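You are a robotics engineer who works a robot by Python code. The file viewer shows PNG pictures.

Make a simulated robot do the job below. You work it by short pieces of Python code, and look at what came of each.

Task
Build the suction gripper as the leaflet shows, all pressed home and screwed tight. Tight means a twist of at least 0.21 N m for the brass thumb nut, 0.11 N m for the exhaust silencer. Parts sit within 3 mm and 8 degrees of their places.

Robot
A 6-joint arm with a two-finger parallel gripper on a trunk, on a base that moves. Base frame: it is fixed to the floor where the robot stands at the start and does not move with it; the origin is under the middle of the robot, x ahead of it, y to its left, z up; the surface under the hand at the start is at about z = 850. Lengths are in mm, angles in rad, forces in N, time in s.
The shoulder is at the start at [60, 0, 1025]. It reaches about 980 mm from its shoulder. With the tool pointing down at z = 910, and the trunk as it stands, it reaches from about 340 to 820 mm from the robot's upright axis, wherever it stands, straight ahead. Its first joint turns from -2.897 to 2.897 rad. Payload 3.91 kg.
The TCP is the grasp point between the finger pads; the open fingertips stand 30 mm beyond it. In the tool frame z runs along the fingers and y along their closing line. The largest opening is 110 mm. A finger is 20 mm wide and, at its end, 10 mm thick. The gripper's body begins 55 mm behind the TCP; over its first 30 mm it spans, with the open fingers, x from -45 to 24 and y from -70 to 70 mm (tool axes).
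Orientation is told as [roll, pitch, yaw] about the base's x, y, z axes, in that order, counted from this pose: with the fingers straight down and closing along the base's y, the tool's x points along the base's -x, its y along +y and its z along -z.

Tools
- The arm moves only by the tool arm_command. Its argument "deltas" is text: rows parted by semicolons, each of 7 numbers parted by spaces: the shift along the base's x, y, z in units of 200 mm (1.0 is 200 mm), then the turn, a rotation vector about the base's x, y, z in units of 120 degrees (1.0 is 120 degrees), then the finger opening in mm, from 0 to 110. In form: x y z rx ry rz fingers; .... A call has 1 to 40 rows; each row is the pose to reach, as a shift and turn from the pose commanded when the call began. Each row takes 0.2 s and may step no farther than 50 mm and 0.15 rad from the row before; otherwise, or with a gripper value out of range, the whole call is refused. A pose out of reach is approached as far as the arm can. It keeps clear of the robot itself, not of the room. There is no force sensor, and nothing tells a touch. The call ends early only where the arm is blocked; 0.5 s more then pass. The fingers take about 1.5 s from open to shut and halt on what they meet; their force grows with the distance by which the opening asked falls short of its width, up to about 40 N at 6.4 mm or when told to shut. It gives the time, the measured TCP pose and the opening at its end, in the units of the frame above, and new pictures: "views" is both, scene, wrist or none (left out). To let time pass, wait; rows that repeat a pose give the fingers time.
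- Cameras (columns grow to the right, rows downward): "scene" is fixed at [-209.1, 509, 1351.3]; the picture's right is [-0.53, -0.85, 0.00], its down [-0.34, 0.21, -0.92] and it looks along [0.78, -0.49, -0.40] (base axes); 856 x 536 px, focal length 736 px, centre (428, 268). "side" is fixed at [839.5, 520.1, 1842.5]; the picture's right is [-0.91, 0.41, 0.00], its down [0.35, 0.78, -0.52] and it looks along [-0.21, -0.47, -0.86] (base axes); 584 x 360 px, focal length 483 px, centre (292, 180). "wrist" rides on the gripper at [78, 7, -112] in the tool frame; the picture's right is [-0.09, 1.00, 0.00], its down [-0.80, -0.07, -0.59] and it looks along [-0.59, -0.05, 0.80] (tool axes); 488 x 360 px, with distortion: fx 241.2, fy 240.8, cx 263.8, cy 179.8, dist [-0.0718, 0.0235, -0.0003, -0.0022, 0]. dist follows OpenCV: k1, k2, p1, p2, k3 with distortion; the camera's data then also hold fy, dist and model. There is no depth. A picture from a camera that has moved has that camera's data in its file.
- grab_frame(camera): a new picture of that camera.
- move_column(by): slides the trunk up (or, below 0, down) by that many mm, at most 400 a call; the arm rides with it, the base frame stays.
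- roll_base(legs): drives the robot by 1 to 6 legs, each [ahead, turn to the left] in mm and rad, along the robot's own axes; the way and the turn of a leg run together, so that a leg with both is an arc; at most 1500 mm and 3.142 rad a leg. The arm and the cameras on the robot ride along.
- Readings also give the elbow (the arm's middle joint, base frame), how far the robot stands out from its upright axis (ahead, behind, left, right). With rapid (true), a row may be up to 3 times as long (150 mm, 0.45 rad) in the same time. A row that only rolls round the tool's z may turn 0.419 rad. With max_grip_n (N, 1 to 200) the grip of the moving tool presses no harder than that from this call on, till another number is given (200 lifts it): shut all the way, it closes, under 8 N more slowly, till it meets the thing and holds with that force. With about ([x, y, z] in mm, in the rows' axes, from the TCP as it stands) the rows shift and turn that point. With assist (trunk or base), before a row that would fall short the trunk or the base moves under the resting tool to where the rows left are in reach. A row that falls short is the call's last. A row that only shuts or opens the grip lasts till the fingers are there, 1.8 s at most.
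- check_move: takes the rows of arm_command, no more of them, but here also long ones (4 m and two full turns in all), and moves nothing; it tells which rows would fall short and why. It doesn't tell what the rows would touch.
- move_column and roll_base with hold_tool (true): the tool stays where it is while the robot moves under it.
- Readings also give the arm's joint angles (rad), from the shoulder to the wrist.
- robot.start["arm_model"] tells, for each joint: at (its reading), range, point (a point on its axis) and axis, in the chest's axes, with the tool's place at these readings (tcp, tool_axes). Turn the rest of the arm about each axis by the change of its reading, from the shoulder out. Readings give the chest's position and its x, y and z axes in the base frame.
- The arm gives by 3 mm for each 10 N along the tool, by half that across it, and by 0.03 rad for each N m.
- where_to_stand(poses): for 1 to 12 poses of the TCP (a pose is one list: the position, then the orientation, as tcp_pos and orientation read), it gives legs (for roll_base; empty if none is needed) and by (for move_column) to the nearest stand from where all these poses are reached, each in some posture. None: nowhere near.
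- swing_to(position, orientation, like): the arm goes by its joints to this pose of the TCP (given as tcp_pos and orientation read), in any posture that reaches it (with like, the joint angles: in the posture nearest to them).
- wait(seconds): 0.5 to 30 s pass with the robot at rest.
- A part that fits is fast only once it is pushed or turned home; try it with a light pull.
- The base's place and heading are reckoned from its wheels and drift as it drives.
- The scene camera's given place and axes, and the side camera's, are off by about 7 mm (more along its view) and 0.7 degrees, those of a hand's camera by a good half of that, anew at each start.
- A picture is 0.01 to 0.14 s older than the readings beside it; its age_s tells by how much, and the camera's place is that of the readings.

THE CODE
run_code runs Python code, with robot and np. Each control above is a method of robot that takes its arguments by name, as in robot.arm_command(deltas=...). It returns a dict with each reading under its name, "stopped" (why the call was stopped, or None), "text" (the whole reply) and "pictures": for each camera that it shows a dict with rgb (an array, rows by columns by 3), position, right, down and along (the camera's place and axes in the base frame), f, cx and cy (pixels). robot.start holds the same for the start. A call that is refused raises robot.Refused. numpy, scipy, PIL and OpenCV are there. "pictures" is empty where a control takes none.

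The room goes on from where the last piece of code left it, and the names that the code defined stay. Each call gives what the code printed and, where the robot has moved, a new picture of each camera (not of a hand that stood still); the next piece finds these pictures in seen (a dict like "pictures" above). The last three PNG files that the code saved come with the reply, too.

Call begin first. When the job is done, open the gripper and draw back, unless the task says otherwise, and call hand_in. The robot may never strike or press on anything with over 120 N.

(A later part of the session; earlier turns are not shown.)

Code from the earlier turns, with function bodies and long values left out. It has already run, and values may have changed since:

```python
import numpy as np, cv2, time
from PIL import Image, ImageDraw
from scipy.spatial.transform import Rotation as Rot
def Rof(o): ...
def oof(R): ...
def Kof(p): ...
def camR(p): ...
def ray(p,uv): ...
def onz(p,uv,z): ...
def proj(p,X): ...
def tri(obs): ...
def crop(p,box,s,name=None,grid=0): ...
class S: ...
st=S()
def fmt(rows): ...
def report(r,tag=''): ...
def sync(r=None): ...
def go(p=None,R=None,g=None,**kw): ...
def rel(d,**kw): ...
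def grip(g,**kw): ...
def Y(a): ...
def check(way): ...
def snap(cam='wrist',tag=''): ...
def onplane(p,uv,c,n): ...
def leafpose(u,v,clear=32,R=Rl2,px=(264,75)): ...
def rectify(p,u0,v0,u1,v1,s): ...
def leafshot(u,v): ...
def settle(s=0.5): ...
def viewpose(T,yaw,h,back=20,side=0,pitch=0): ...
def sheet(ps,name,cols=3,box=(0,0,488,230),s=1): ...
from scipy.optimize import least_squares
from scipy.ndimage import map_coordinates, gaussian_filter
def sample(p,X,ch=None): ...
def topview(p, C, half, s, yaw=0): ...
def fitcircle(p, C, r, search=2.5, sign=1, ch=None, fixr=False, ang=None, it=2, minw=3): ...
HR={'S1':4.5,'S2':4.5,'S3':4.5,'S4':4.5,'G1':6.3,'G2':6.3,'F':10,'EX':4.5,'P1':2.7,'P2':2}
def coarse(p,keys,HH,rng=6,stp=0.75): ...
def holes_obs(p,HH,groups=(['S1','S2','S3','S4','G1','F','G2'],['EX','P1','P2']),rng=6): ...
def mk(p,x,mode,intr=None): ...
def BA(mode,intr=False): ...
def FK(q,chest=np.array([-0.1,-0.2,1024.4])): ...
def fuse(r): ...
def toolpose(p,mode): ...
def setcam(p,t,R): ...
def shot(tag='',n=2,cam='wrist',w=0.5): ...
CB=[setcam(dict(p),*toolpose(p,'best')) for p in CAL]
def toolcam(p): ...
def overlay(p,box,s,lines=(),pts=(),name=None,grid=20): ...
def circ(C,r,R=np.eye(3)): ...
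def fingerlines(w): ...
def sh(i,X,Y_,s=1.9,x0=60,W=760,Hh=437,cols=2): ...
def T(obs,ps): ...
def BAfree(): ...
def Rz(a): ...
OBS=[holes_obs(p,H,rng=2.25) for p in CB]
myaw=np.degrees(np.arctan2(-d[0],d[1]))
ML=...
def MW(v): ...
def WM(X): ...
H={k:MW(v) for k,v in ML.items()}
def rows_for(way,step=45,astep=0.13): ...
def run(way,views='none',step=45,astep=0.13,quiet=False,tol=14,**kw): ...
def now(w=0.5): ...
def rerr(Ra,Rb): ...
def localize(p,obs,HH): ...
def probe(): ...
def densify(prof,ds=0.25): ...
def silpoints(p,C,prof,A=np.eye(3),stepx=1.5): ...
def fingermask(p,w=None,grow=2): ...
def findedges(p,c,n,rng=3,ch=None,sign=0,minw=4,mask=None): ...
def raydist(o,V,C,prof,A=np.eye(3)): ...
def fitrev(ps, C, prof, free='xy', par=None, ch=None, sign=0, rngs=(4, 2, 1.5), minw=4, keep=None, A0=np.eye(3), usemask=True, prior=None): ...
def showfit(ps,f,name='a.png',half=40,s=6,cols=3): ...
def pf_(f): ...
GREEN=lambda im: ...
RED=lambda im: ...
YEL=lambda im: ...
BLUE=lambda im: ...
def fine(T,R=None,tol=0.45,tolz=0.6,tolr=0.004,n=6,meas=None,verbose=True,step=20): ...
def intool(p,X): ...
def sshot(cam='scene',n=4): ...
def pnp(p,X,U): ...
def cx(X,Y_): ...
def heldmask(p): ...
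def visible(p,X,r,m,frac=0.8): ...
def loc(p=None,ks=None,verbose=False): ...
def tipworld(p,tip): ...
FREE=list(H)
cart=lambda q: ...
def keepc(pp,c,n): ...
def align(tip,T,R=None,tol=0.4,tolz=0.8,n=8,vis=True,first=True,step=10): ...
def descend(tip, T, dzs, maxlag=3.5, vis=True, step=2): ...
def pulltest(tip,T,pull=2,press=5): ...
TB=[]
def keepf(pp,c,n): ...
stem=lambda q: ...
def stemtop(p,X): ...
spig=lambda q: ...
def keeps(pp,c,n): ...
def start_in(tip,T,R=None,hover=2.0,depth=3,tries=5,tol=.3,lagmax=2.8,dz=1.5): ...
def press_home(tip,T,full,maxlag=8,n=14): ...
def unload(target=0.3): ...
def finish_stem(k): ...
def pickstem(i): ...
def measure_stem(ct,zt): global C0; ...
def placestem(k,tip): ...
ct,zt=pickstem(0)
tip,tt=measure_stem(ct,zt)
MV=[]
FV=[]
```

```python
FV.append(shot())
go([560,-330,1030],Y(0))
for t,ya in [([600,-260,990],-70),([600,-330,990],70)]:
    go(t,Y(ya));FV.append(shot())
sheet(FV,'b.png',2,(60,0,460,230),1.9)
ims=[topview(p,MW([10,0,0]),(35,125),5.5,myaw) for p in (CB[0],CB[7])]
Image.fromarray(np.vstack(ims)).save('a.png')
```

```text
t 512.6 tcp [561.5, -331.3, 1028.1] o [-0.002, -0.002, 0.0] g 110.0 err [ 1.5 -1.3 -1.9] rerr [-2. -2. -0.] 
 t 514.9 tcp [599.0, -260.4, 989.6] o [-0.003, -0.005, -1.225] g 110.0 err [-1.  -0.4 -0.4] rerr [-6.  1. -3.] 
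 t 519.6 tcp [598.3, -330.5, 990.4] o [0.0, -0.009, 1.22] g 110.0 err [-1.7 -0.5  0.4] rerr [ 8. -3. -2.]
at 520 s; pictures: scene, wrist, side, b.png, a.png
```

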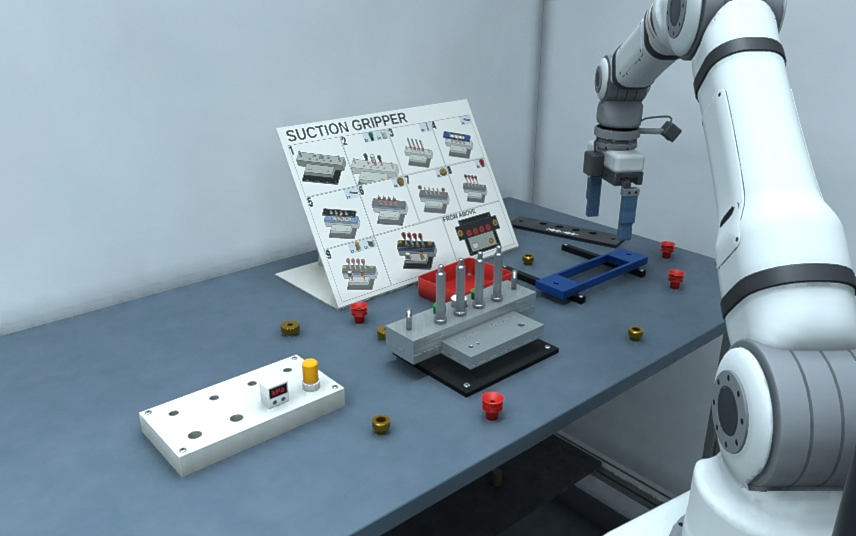

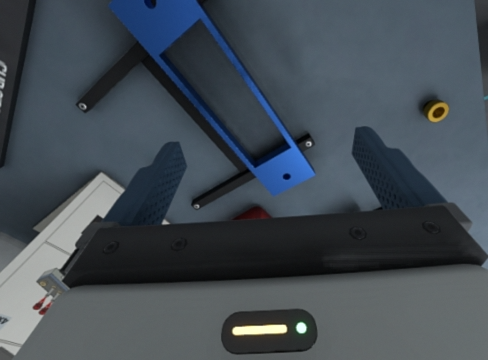

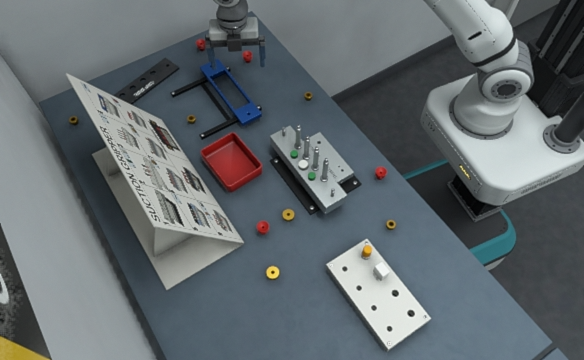

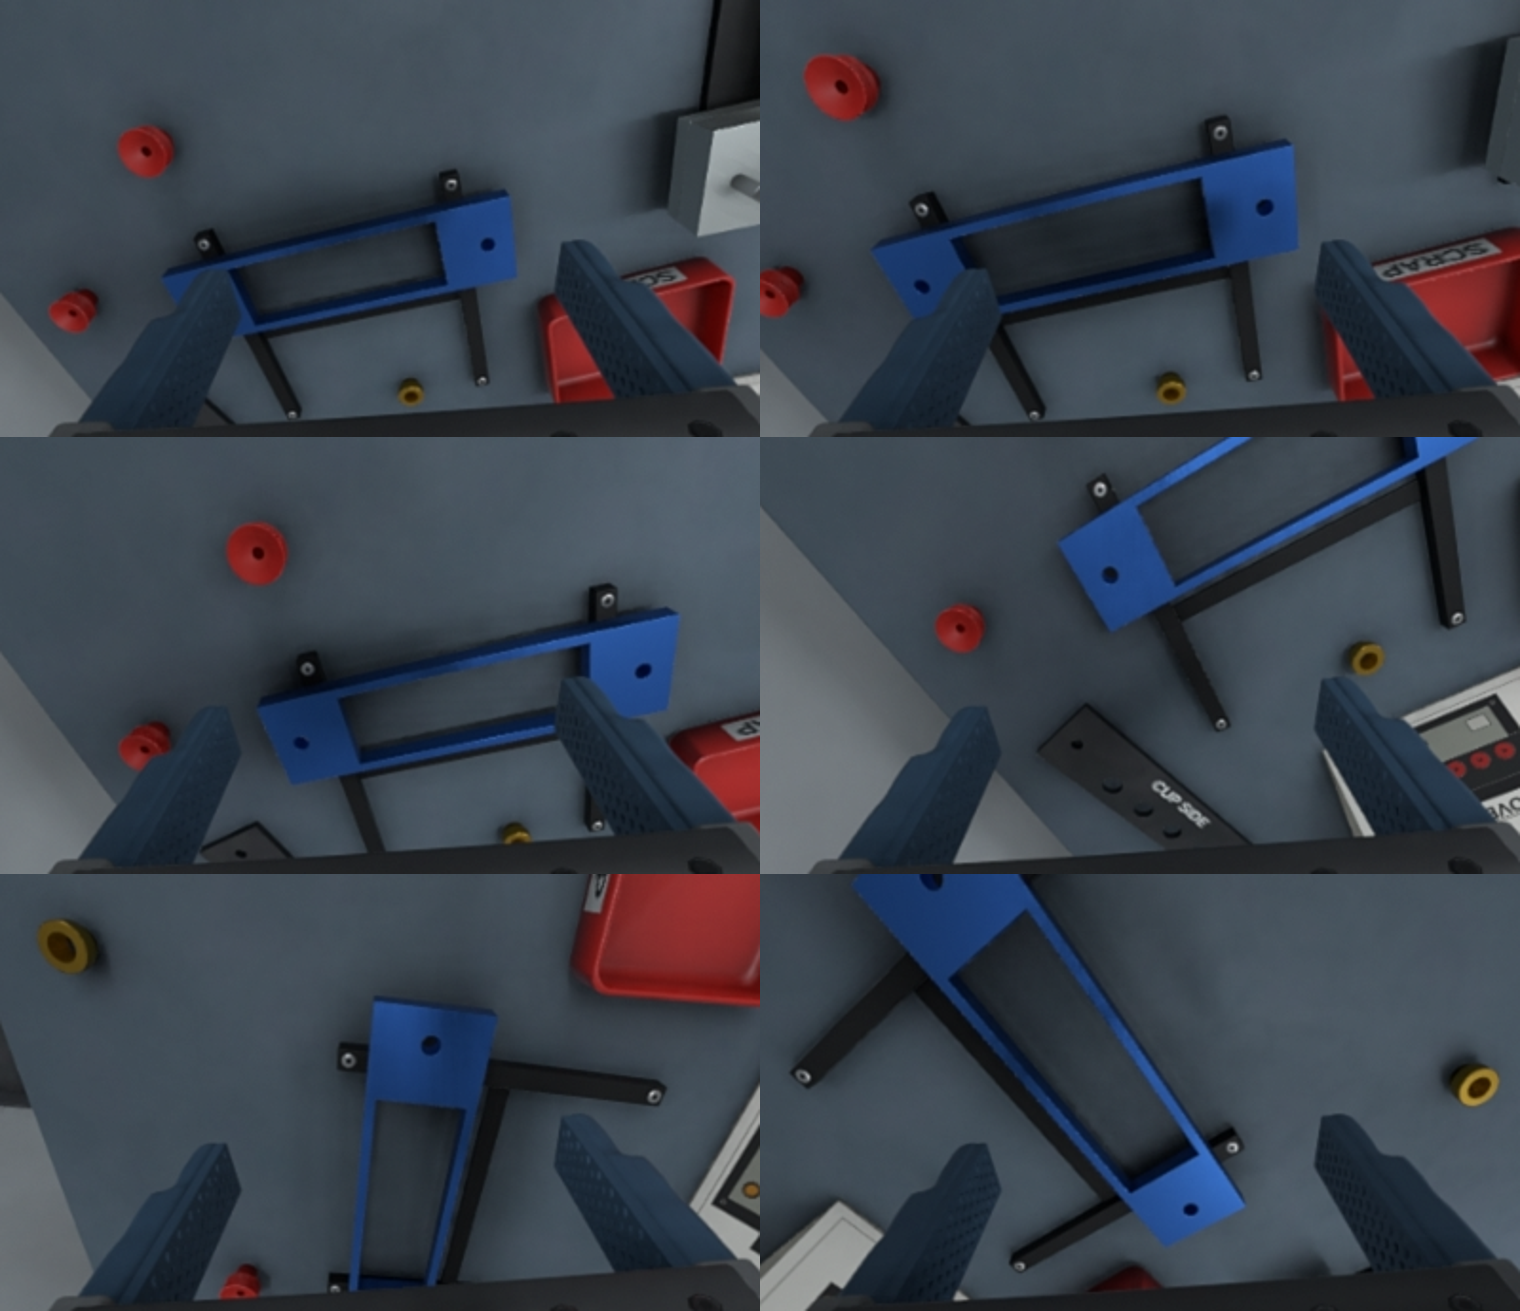

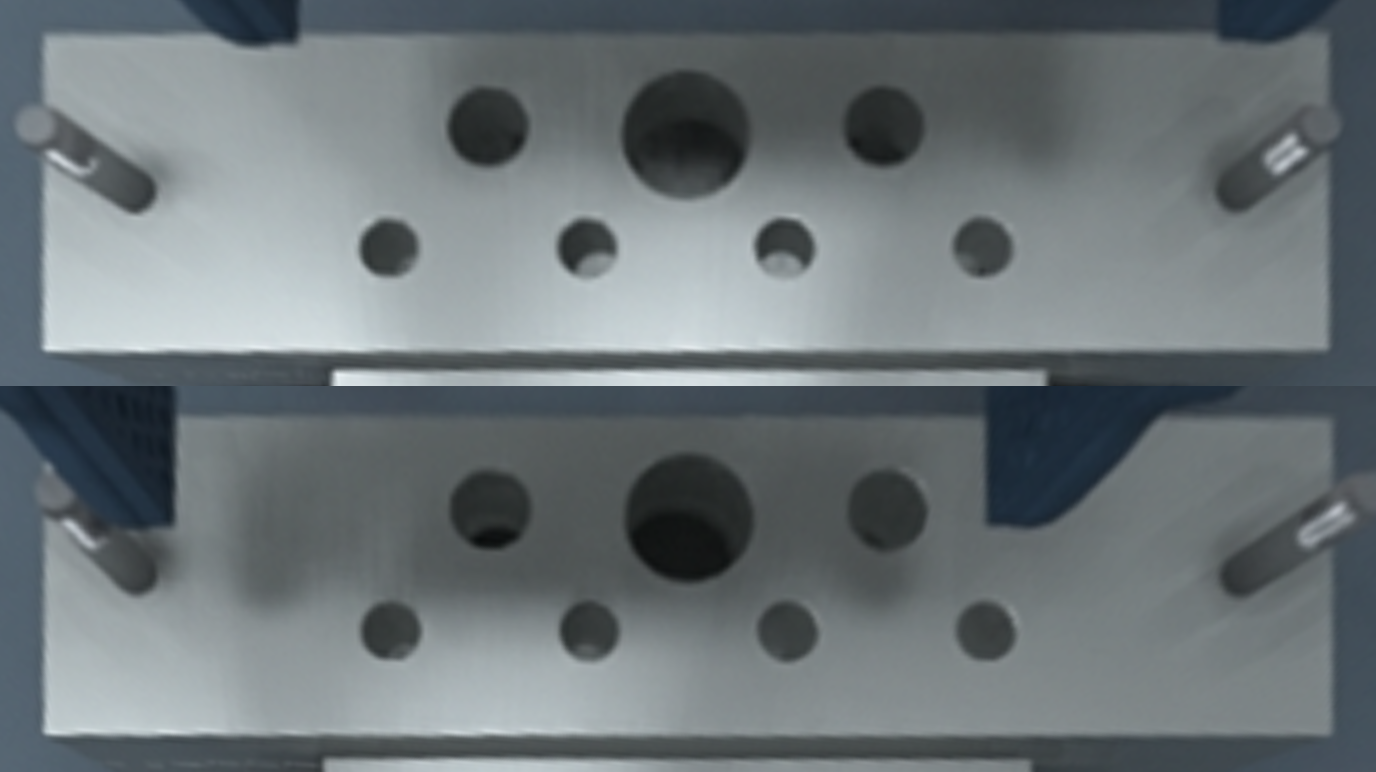

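```python
hl,e=T({0:(487,244),1:(1264,207),2:(643,670),4:(430,1045),5:(1190,1209)},FV);print(hl,e)
hr,e=T({1:(921,286),2:(301,743),3:(1110,575),5:(933,880)},FV);print(hr,e)
rs,e=T({0:(451,184),1:(1220,132),2:(608,600),4:(348,1060),5:(1233,1147)},FV);print('rail screw',rs,e)
zf=(hl[2]+hr[2])/2
d=hl-hr;fy=np.degrees(np.arctan2(-d[0],d[1]));fc=(hl+hr)/2;print(fc,fy,np.linalg.norm(d))
ims=[topview(p,fc,(40,125),5.5,fy) for p in (FV[1],FV[2],FV[4])]
Image.fromarray(np.vstack(ims)).save('a.png')
CL=[]
for p,o in zip(CB,OBS):
    if len(o)>=8:
        q=dict(p);q['read']=dict(tcp_pos=p['tcp'],orientation=oof(p['Rt']),**{'joint angles':p['q'],'chest position':[-.1,-.2,1024.4]});q['cam']='wrist';localize(q,o,H);CL.append(q)
STUD={}
for k,y in(('L',100),('R',-100)):
    ps=[p for p in CL if visible(p,MW([10,y,30]),6,fingermask(p),1) and visible(p,MW([10,y,0]),6,fingermask(p),1)]
    f=fitrev(ps,MW([10,y,0]),lambda q:[(q[0],0),(q[0],q[1]-.8),(q[0]-.8,q[1])],'xy',[4,33],rngs=(3,2,1.5));pf_(f);print(len(ps),WM(f['C']));STUD[k]=f['C']
showfit(ps[:8],f,'b.png',half=28,s=6,cols=4);
```

```text
[ 614.31 -242.39  877.37] [0.53, 0.27, 0.39, 0.1, 0.21]
[ 645.03 -439.11  877.25] [0.66, 0.17, 0.63, 0.95]
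rail screw [ 578.06 -263.9   864.59] [0.51, 0.33, 0.12, 0.36, 0.51]
[ 629.67 -340.75  877.31] 8.874785351463624 199.10200086442958
C [538.67  79.71 911.8 ] tilt [0. 0.] par [ 3.8  29.91] n 368 inl 0.79 med 0.17
10 [10.04 99.96  0.  ]
C [ 569.47 -118.01  911.8 ] tilt [0. 0.] par [ 3.8  29.44] n 471 inl 0.72 med 0.19
14 [  10.16 -100.15    0.  ]
at 520 s; pictures: a.png, b.png
```

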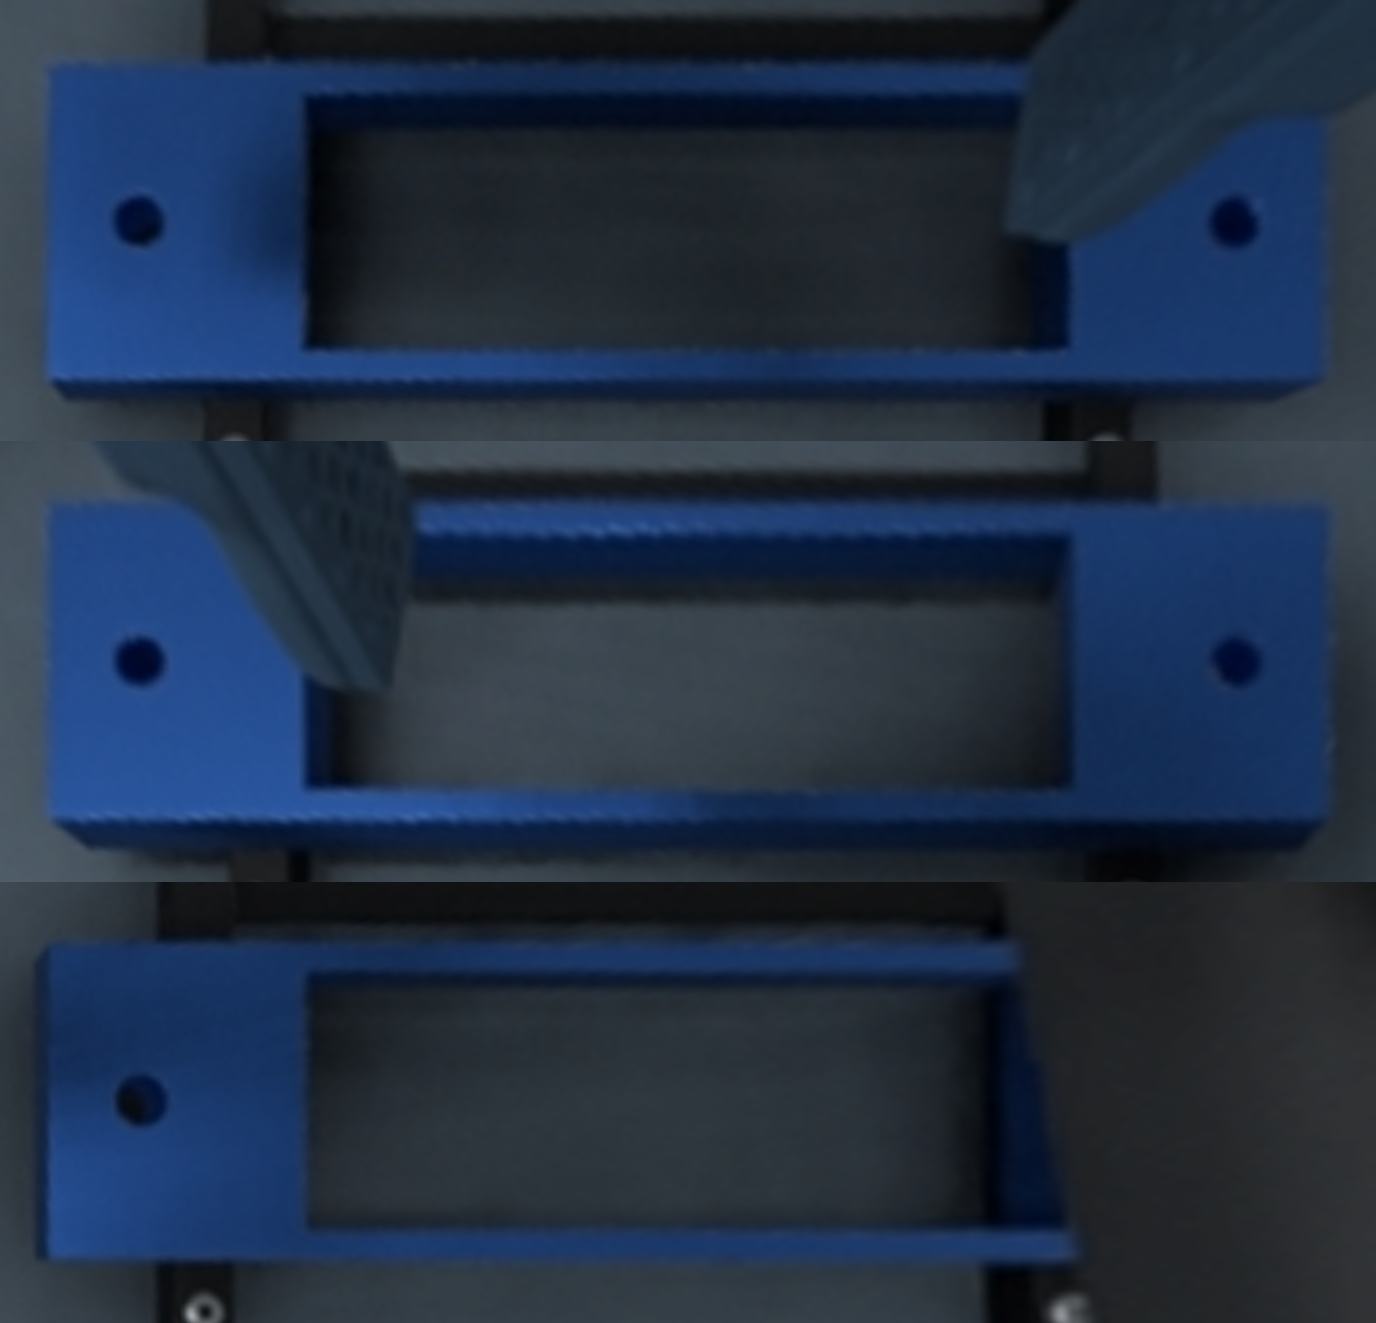

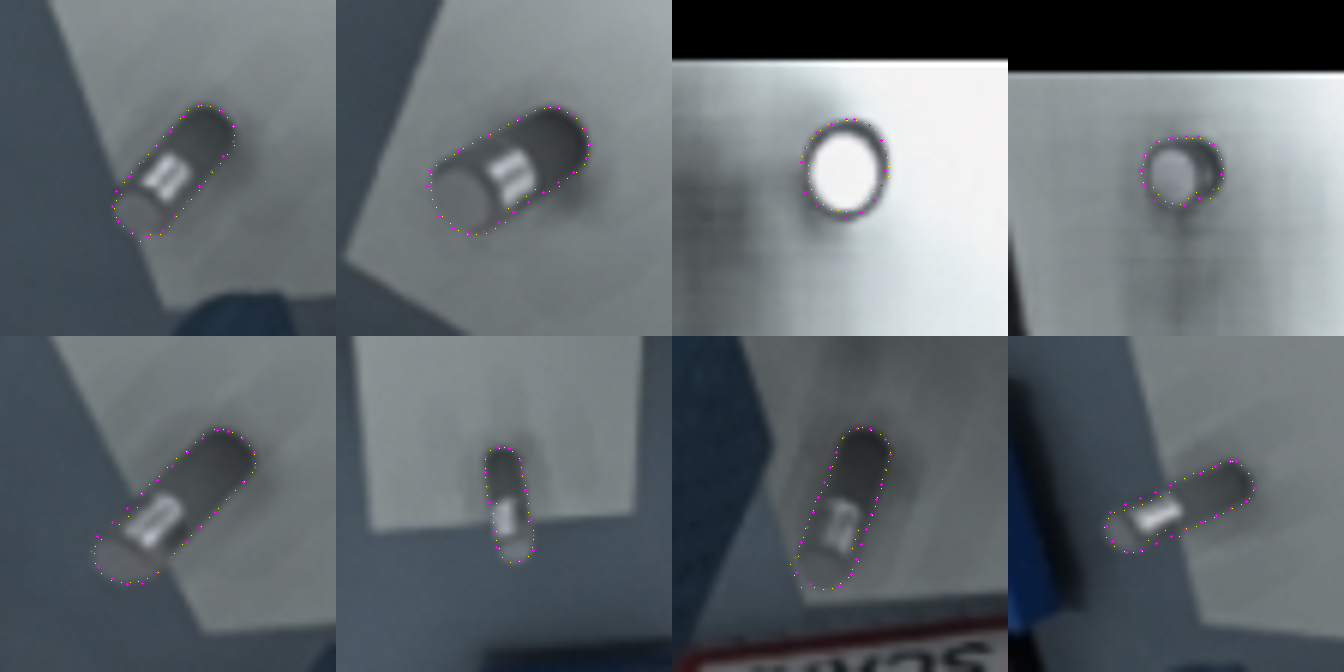

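```python
src9=r'''
def rectsegs(hx,hy,z=0,cx=0,cy=0,trim=2):
    return [((cx+hx,cy-hy+trim,z),(cx+hx,cy+hy-trim,z)),((cx-hx,cy-hy+trim,z),(cx-hx,cy+hy-trim,z)),((cx-hx+trim,cy+hy,z),(cx+hx-trim,cy+hy,z)),((cx-hx+trim,cy-hy,z),(cx+hx-trim,cy-hy,z))]
def segpts(segs,ds=2.5):
    P=[];Tn=[]
    for a,b in segs:
        a,b=np.array(a,float),np.array(b,float);L=np.linalg.norm(b-a);n=max(2,int(L/ds))
        P+=[a+(b-a)*i/(n-1) for i in range(n)];Tn+=[(b-a)/L]*n
    return P,Tn
def circpts(c,r,n=20):
    th=np.linspace(0,2*np.pi,n,endpoint=False)
    return list(np.array(c,float)+np.c_[r*np.cos(th),r*np.sin(th),0*th]),list(np.c_[-np.sin(th),np.cos(th),0*th])
def model(*parts):
    return np.array(sum([list(p[0]) for p in parts],[])),np.array(sum([list(p[1]) for p in parts],[]))
def edges1(p,c,n,rng,ch,minw,mask):
    im=p['rgb'].astype(float);s=np.arange(-rng,rng+.01,.1);U=c[:,None,:]+n[:,None,:]*s[None,:,None]
    chans=[im[...,i] for i in range(3)] if ch is None else [ch(im)]
    G=[np.gradient(gaussian_filter(map_coordinates(I,[U[...,1],U[...,0]],order=3,mode='nearest'),(0,4),mode='nearest'),axis=1)/.1 for I in chans]
    G=np.sqrt(np.mean(np.square(G),0));j=G.argmax(1);w=G.max(1);E=U[np.arange(len(c)),j];ok=(j>1)&(j<len(s)-2)&(w>minw)
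    h,wd=im.shape[:2];ok&=(c[:,0]>3)&(c[:,1]>3)&(c[:,0]<wd-4)&(c[:,1]<h-4)
    if mask is not None:
        I=np.clip(np.round(c).astype(int),0,[wd-1,h-1]);ok&=mask[I[:,1],I[:,0]]==0
    return E,ok
def fitflat(ps,C,A,M,par=None,sig=(5,5,5,20,20,50),rngs=(4,2,1.5),ch=None,minw=3,keep=None):
    Mf=M if callable(M) else (lambda q:M);par=np.array([] if par is None else par,float);x=np.r_[np.zeros(6),par];C=np.array(C,float)
    sg=np.r_[sig,np.ones(len(par))*5];x0=x.copy()
    pose=lambda x:(C+x[:3],Rot.from_rotvec(x[3:6]*1e-3).as_matrix()@A)
    for rg in rngs:
        c_,A_=pose(x);P,Tn=Mf(x[6:]);W=c_+P@A_.T;data=[]
        for p in ps:
            c=proj(p,W);t=proj(p,W+.1*Tn@A_.T)-c;t/=np.linalg.norm(t,axis=1)[:,None];n=np.c_[t[:,1],-t[:,0]]
            E,ok=edges1(p,c,n,rg,ch,minw,fingermask(p,grow=3) if p['cam']=='wrist' else None)
            V=W-p['position'];ok&=(V@p['along'])>0.45*np.linalg.norm(V,axis=1)
            if keep: ok&=keep(p,P,c)
            data.append((ok,E[ok],n[ok]))
        def f(x):
            c_,A_=pose(x);W=c_+Mf(x[6:])[0]@A_.T
            return np.r_[np.concatenate([((proj(p,W[ok])-E)*n).sum(1)/.3 for p,(ok,E,n) in zip(ps,data) if ok.any()]),3*(x-x0)/sg]
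        o=least_squares(f,x,loss='cauchy',f_scale=1 if rg<3 else 2.5);x=o.x
    r=o.fun[:-len(x)]*.3;c_,A_=pose(x)
    return dict(C=c_,A=A_,par=x[6:],x=x[:6],M=Mf(x[6:]),E=[d[1] for d in data],n=len(r),inl=float(np.mean(np.abs(r)<.5)),med=float(np.median(np.abs(r))))
def pff(f): print('C',f['C'],'rpy deg',np.degrees(Rot.from_matrix(f['A']).as_euler('xyz')),'par',f['par'],'n',f['n'],'inl %.2f med %.2f'%(f['inl'],f['med']))
def showflat(p,f,box,s,i=0,name=None):
    I=crop(p,box,s,None,20);D=ImageDraw.Draw(I);o=np.round(box[:2])
    for u in (proj(p,f['C']+f['M'][0]@f['A'].T)-o+.5)*s: D.ellipse([u[0]-1,u[1]-1,u[0]+1,u[1]+1],fill=(255,0,255))
    if 'E' in f and i is not None:
        for u in (f['E'][i]-o+.5)*s: D.point([tuple(u)],fill=(255,255,0))
    if name: I.save(name)
    return np.array(I)
'''
open('h9.py','w').write(src9);exec(src9)
FRM=model(segpts(rectsegs(29,117)),segpts(rectsegs(23,70)),circpts((0,100,0),4.5),circpts((0,-100,0),4.5))
f=fitflat(FV,fc-[0,0,1],Rz(fy),FRM,ch=lambda im:im[...,2]);pff(f);FR=f
for i,p in enumerate(FV):
    g=fitflat([p],f['C'],f['A'],FRM,sig=(5,5,5,1,1,50),ch=lambda im:im[...,2],rngs=(2,1.5));print(g['x'],g['n'],g['med'])
showflat(FV[2],f,(180,80,430,200),6,2,'a.png');
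# landmarks: base screws, stem tips
for k,v in {'B1':(-78,68,-53),'B2':(-78,-68,-53)}.items(): pass
ims=[topview(p,MW([-20,0,-52]),(100,110),3,myaw) for p in (CL[1],CL[2],MV[3],MV[4])]
Image.fromarray(np.vstack([np.hstack(ims[:2]),np.hstack(ims[2:])])).save('b.png')
```

```text
C [ 629.9  -341.1   877.06] rpy deg [ 0.28 -0.54  8.94] par [] n 1940 inl 0.80 med 0.21
[ 0.9   0.06 -0.03 -0.06  0.04  1.94] 326 0.10187603525651025
[-0.07  0.05 -0.47 -0.02  0.    0.04] 359 0.1963690097859335
[ 0.12  0.13 -0.27 -0.04  0.06  1.45] 355 0.1128103304849516
[ 0.06  0.07 -0.12 -0.01  0.02 -0.35] 258 0.20939050986575375
[-0.11 -0.09  0.74 -0.07 -0.02 -2.6 ] 277 0.20659752186346406
[-0.11  0.21  0.09 -6.55 -0.04 -1.58] 359 0.14029468640828435
at 520 s; pictures: a.png, b.png
```

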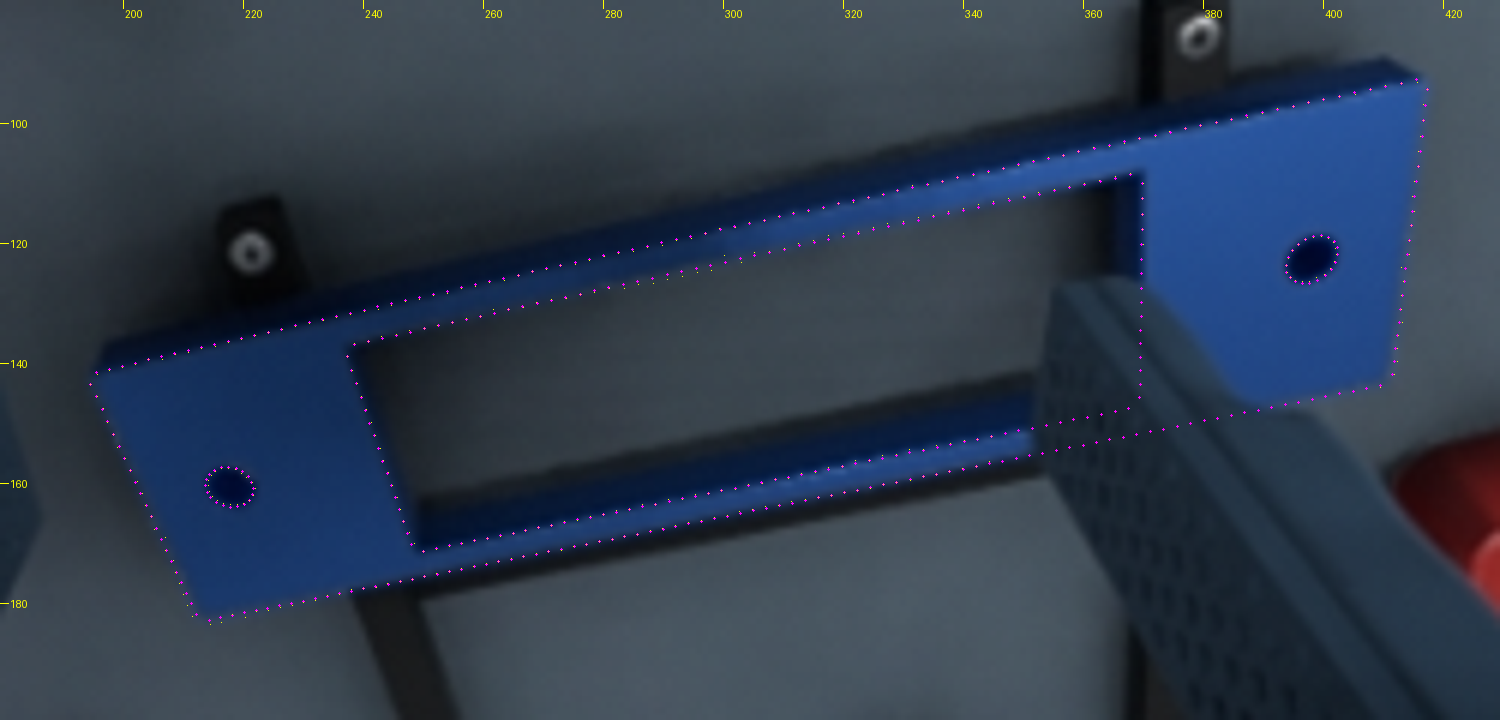

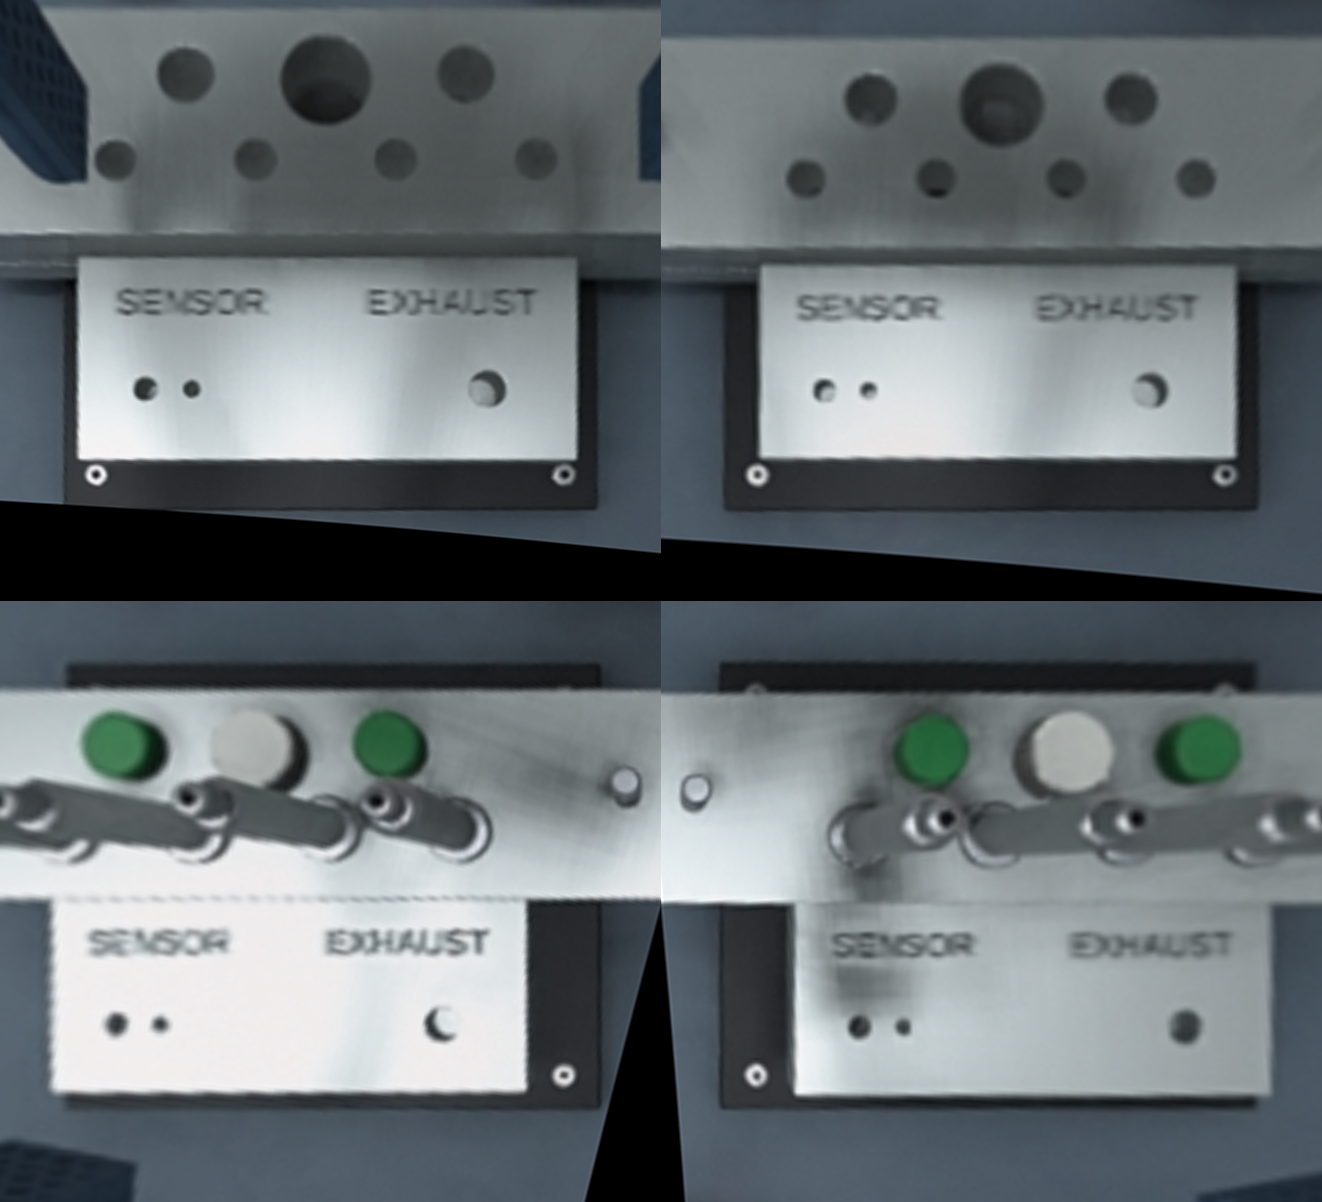

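```python
for k,v in {'B1':(-78,78,-52),'B2':(-78,-78,-52),'B3':(49,78,-52),'B4':(49,-78,-52)}.items():
    obs=[]
    for p in CL+MV[3:]+TB:
        X=MW(v)
        if not visible(p,X,5,fingermask(p),1): continue
        f=fitcircle(p,X,3.9,search=1.6,sign=-1,minw=8)
        if f and f['inl']>.7 and abs(f['r']-3.9)<.5: obs.append((p,f['uv'],f['r']))
    if len(obs)>2:
        X,e=tri([o[:2] for o in obs]);good=[o for o,x in zip(obs,e) if x<.5];X,e=tri([o[:2] for o in good])
        print(k,len(obs),WM(X),np.max(e),np.median([o[2] for o in good]));H[k]=X;HR[k]=float(np.median([o[2] for o in good]))
SG={k:(-1 if k[0]=='B' else 1) for k in H}
def loc(p=None,ks=None,verbose=False):
    p=shot(n=1) if p is None else p
    m=heldmask(p);obs={}
    for k in (ks or FREE):
        if not visible(p,H[k],HR[k]+.5,m): continue
        f=fitcircle(p,H[k],HR[k],search=1.8 if HR[k]>3 else 1.4,minw=2 if SG[k]>0 else 6,sign=SG[k])
        if f and f['inl']>0.7 and abs(f['r']-HR[k])<0.45: obs[k]=f['uv']
    if obs: localize(p,obs,H)
    p['obs']=obs
    if verbose or len(obs)<2: print('loc',list(obs),p.get('dv'),p.get('rms'))
    st.pic=p
    return p
FREE=['EX','P1','P2']+[k for k in H if k[0]=='B' and k in('B1','B2')]
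for p in MV: loc(p,verbose=True)
def stemtips(ps):
    out={}
    for k in('S1','S2','S3','S4'):
        obs=[]
        for p in ps:
            X=H[k]+[0,0,82]
            if not visible(p,X,3,fingermask(p),1): continue
            f=fitcircle(p,X,1.6,search=1.3,minw=3,it=3)
            if f and f['inl']>.6 and abs(f['r']-1.6)<.35: obs.append((p,f['uv']))
        if len(obs)>1:
            X,e=tri(obs);out[k]=X;print(k,WM(X),e)
    return out
TIPS=stemtips(MV)
```

```text
B1 4 [-78.29  78.11 -52.77] 0.28 3.4857113912370172
B2 8 [-78.06 -77.91 -52.15] 0.15 3.4486930984679964
B3 3 [ -4.1  -24.92 309.23] 0.0 3.4478788385531405
B4 4 [ 48.22 -77.58 -51.55] 0.28 3.807296404424884
loc ['EX'] [-0.48 -0.62  0.01 -0.09  0.07  0.01] 0.008862196023281877
loc ['EX', 'P1', 'P2'] [-1.   -0.28 -0.38  0.15  0.03  0.09] 0.08745850443125076
loc [] None None
loc ['EX', 'P1', 'P2', 'B2'] [-0.58 -0.25 -0.22 -0.2  -0.03  0.06] 0.08995106526257425
loc ['EX', 'P1', 'P2', 'B1'] [-0.87 -0.5  -0.31 -0.02  0.16  0.37] 0.14778091696240486
S1 [-0.17 54.32 83.43] [0.09, 0.43, 0.43, 0.07]
S2 [-0.13 18.37 83.54] [0.23, 0.31, 0.43, 0.05]
S3 [  0.36 -17.84  83.21] [0.18, 0.22, 0.57, 0.34, 0.1]
S4 [ -0.13 -53.62  83.42] [0.33, 0.38, 0.58, 0.3, 0.16]
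at 520 s; pictures: none, as the robot has not moved
```

```python
H.pop('B3');H['B1']=MW([-78.1,78,-52.3]);H['B2']=MW([-78.1,-78,-52.3])
fyaw=8.94;c=FR['C']
go([c[0],c[1],990],Y(fyaw-90),70)
fine([c[0],c[1],925],tol=.7,tolz=1,tolr=.004,n=4)
p=shot();BCH=lambda im:im[...,2]
g=fitflat([p],c,Rz(fyaw),FRM,sig=(3,3,1,2,2,20),ch=BCH,rngs=(3,2,1.5));pff(g)
c2=g['C']
fine([c2[0],c2[1],897],tol=.7,tolz=.6,tolr=.004,n=5,step=6)
p=shot();g=fitflat([p],c2,Rz(fyaw),FRM,sig=(3,3,1,2,2,20),ch=BCH,rngs=(3,2,1.5));pff(g);print(intool(p,g['C']))
showflat(p,g,(130,0,400,230),5,0,'a.png');
```

```text
t 524.8 tcp [629.4, -341.0, 989.9] o [-0.003, -0.004, -1.418] g 70.0 err [-0.5  0.1 -0.1] rerr [-4.  2. -3.] 
fine 2 at [ 630.24 -341.25  925.86] err [ 0.34 -0.15  0.86] rot [ 1.9 -3.5 -0. ]
C [ 630.5  -340.52  878.33] rpy deg [-0.01  0.    8.7 ] par [] n 259 inl 0.59 med 0.41
fine 5 at [ 630.58 -340.6   897.27] err [ 0.08 -0.08  0.27] rot [ 2.5 -2.1 -1.3]
C [ 630.42 -340.83  878.06] rpy deg [-0.9   0.14  8.61] par [] n 197 inl 0.59 med 0.42
[-0.24 -0.24 19.21]
at 536 s; pictures: scene, wrist, side, a.png
```

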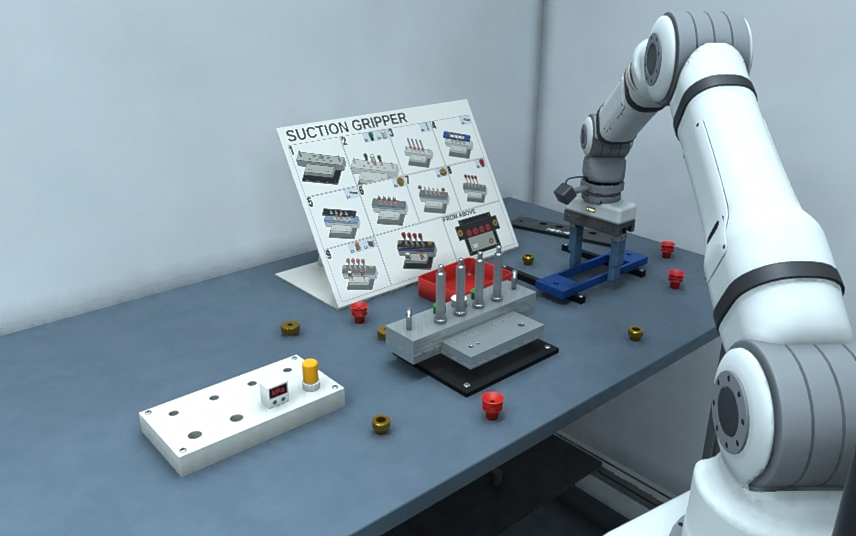

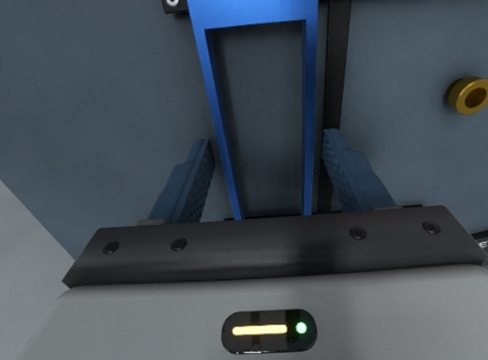

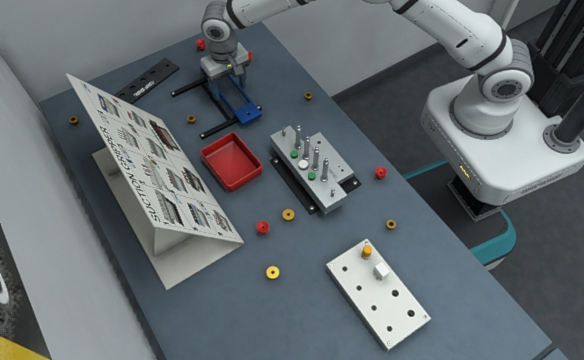

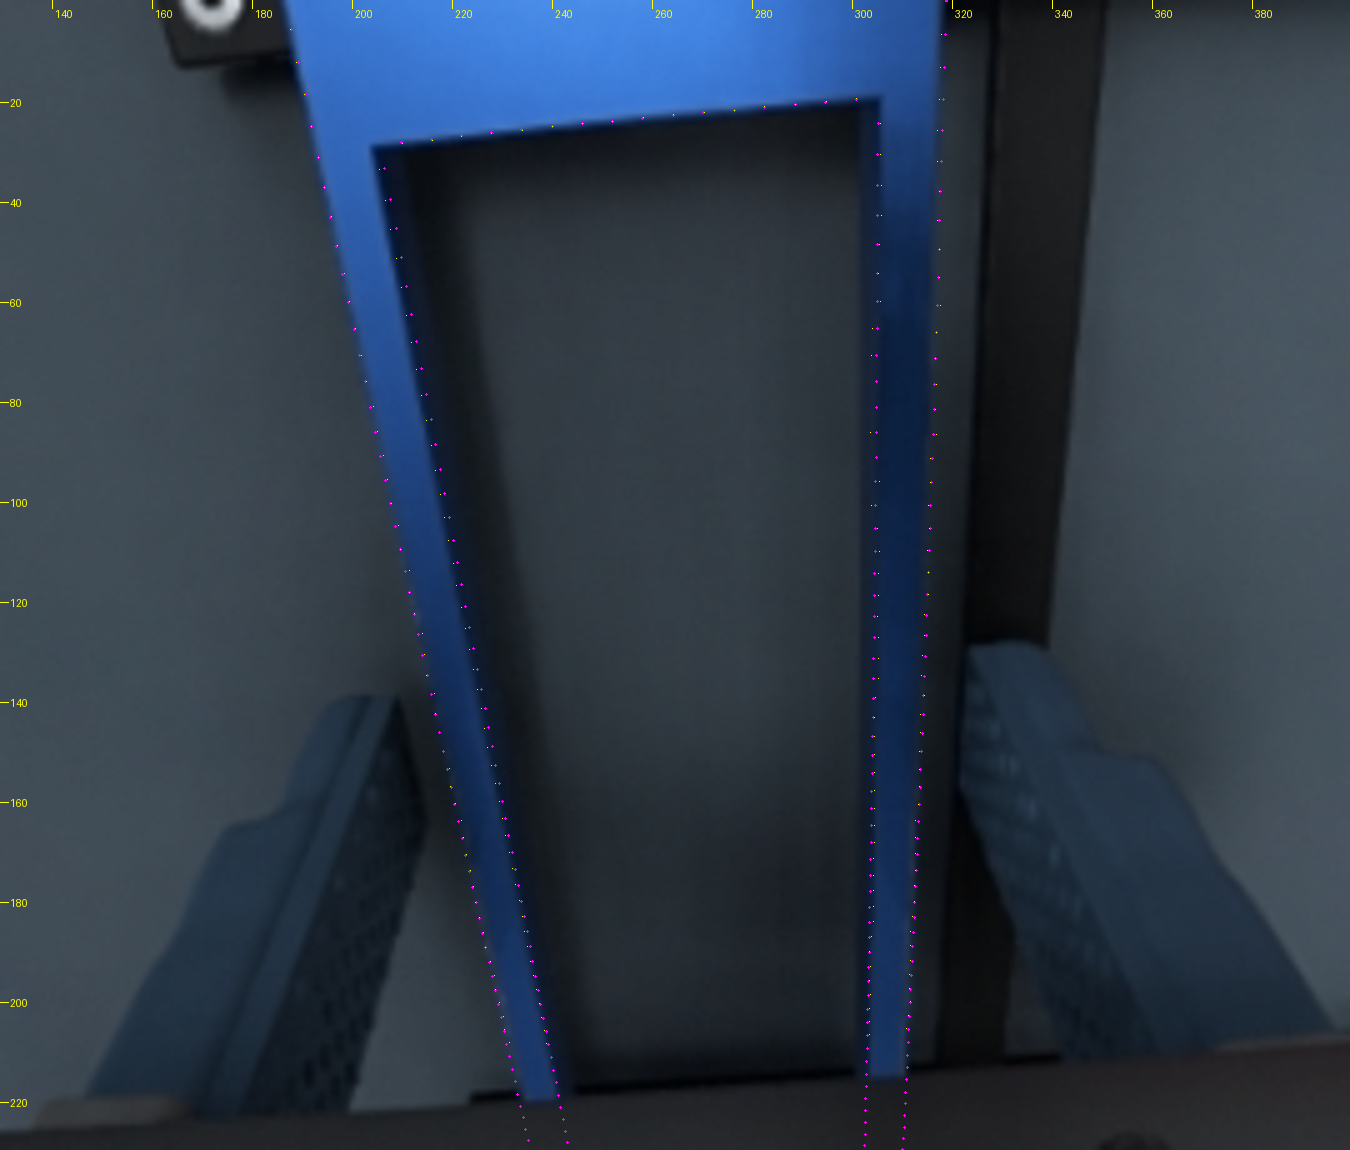

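```python
frm=lambda q:model(segpts([((29,-115,0),(29,115,0)),((-29,-115,0),(-29,115,0))]),segpts([((-27,q[2],0),(27,q[2],0)),((-27,-q[2],0),(27,-q[2],0))],3.1),
  ([np.array(v)*[q[0]/23,q[1]/70,1] for v in segpts(rectsegs(23,70))[0]],segpts(rectsegs(23,70))[1]),circpts((0,100,0),4.5),circpts((0,-100,0),4.5))
FV.append(p)
f=fitflat(FV,FR['C'],FR['A'],frm,[23.5,70,117],ch=BCH,rngs=(2,1.5));pff(f);FRM=f['M']
g=fitflat([p],c2,Rz(fyaw),FRM,sig=(3,3,3,2,2,20),ch=BCH,rngs=(2,1.5));pff(g);print(intool(p,g['C']))
grip(0);p=shot();g=fitflat([p],g['C'],Rz(fyaw),FRM,sig=(3,3,3,10,10,20),ch=BCH,rngs=(3,2,1.5));pff(g);print(intool(p,g['C']),p['g'])
FC_t=intool(p,g['C']);FA_t=p['R'].T@g['A']
rel([0,0,15],step=3);rel([0,0,25],step=10)
p=shot();g=fitflat([p],tipworld(p,FC_t),p['R']@FA_t,FRM,sig=(3,3,3,30,30,20),ch=BCH,rngs=(3,2,1.5));pff(g);print(intool(p,g['C']),p['g'])
showflat(p,g,(130,0,400,230),5,0,'a.png');
```

```text
C [ 629.99 -340.97  876.72] rpy deg [ 0.15 -0.31  8.89] par [ 23.44  69.99 117.  ] n 2104 inl 0.81 med 0.20
C [ 630.33 -340.81  877.67] rpy deg [-0.   -0.    8.74] par [] n 196 inl 0.82 med 0.20
[-0.22 -0.32 19.6 ]
 t 537.6 tcp [629.8, -341.5, 896.5] o [0.003, 0.003, -1.417] g 57.5 err [-0.7 -1.  -0.5] rerr [ 3. -3. -2.] 
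C [ 630.07 -340.54  878.11] rpy deg [-0.65 -4.27  8.78] par [] n 172 inl 0.84 med 0.24
[ 0.54 -0.2  18.56] 57.5
 t 539.6 tcp [630.8, -341.7, 913.0] o [0.003, 0.003, -1.417] g 57.5 err [ 0.3 -1.2  1. ] rerr [ 3. -3. -2.] 
 t 540.6 tcp [629.5, -342.0, 936.4] o [0.003, 0.005, -1.417] g 57.5 err [-1.  -1.5 -0.6] rerr [ 5. -2. -2.] 
C [ 628.86 -341.3   920.79] rpy deg [ -1.07 -11.14   9.1 ] par [] n 166 inl 0.73 med 0.24
[ 0.68 -0.76 16.54] 57.5
at 541 s; pictures: scene, wrist, side, a.png
```

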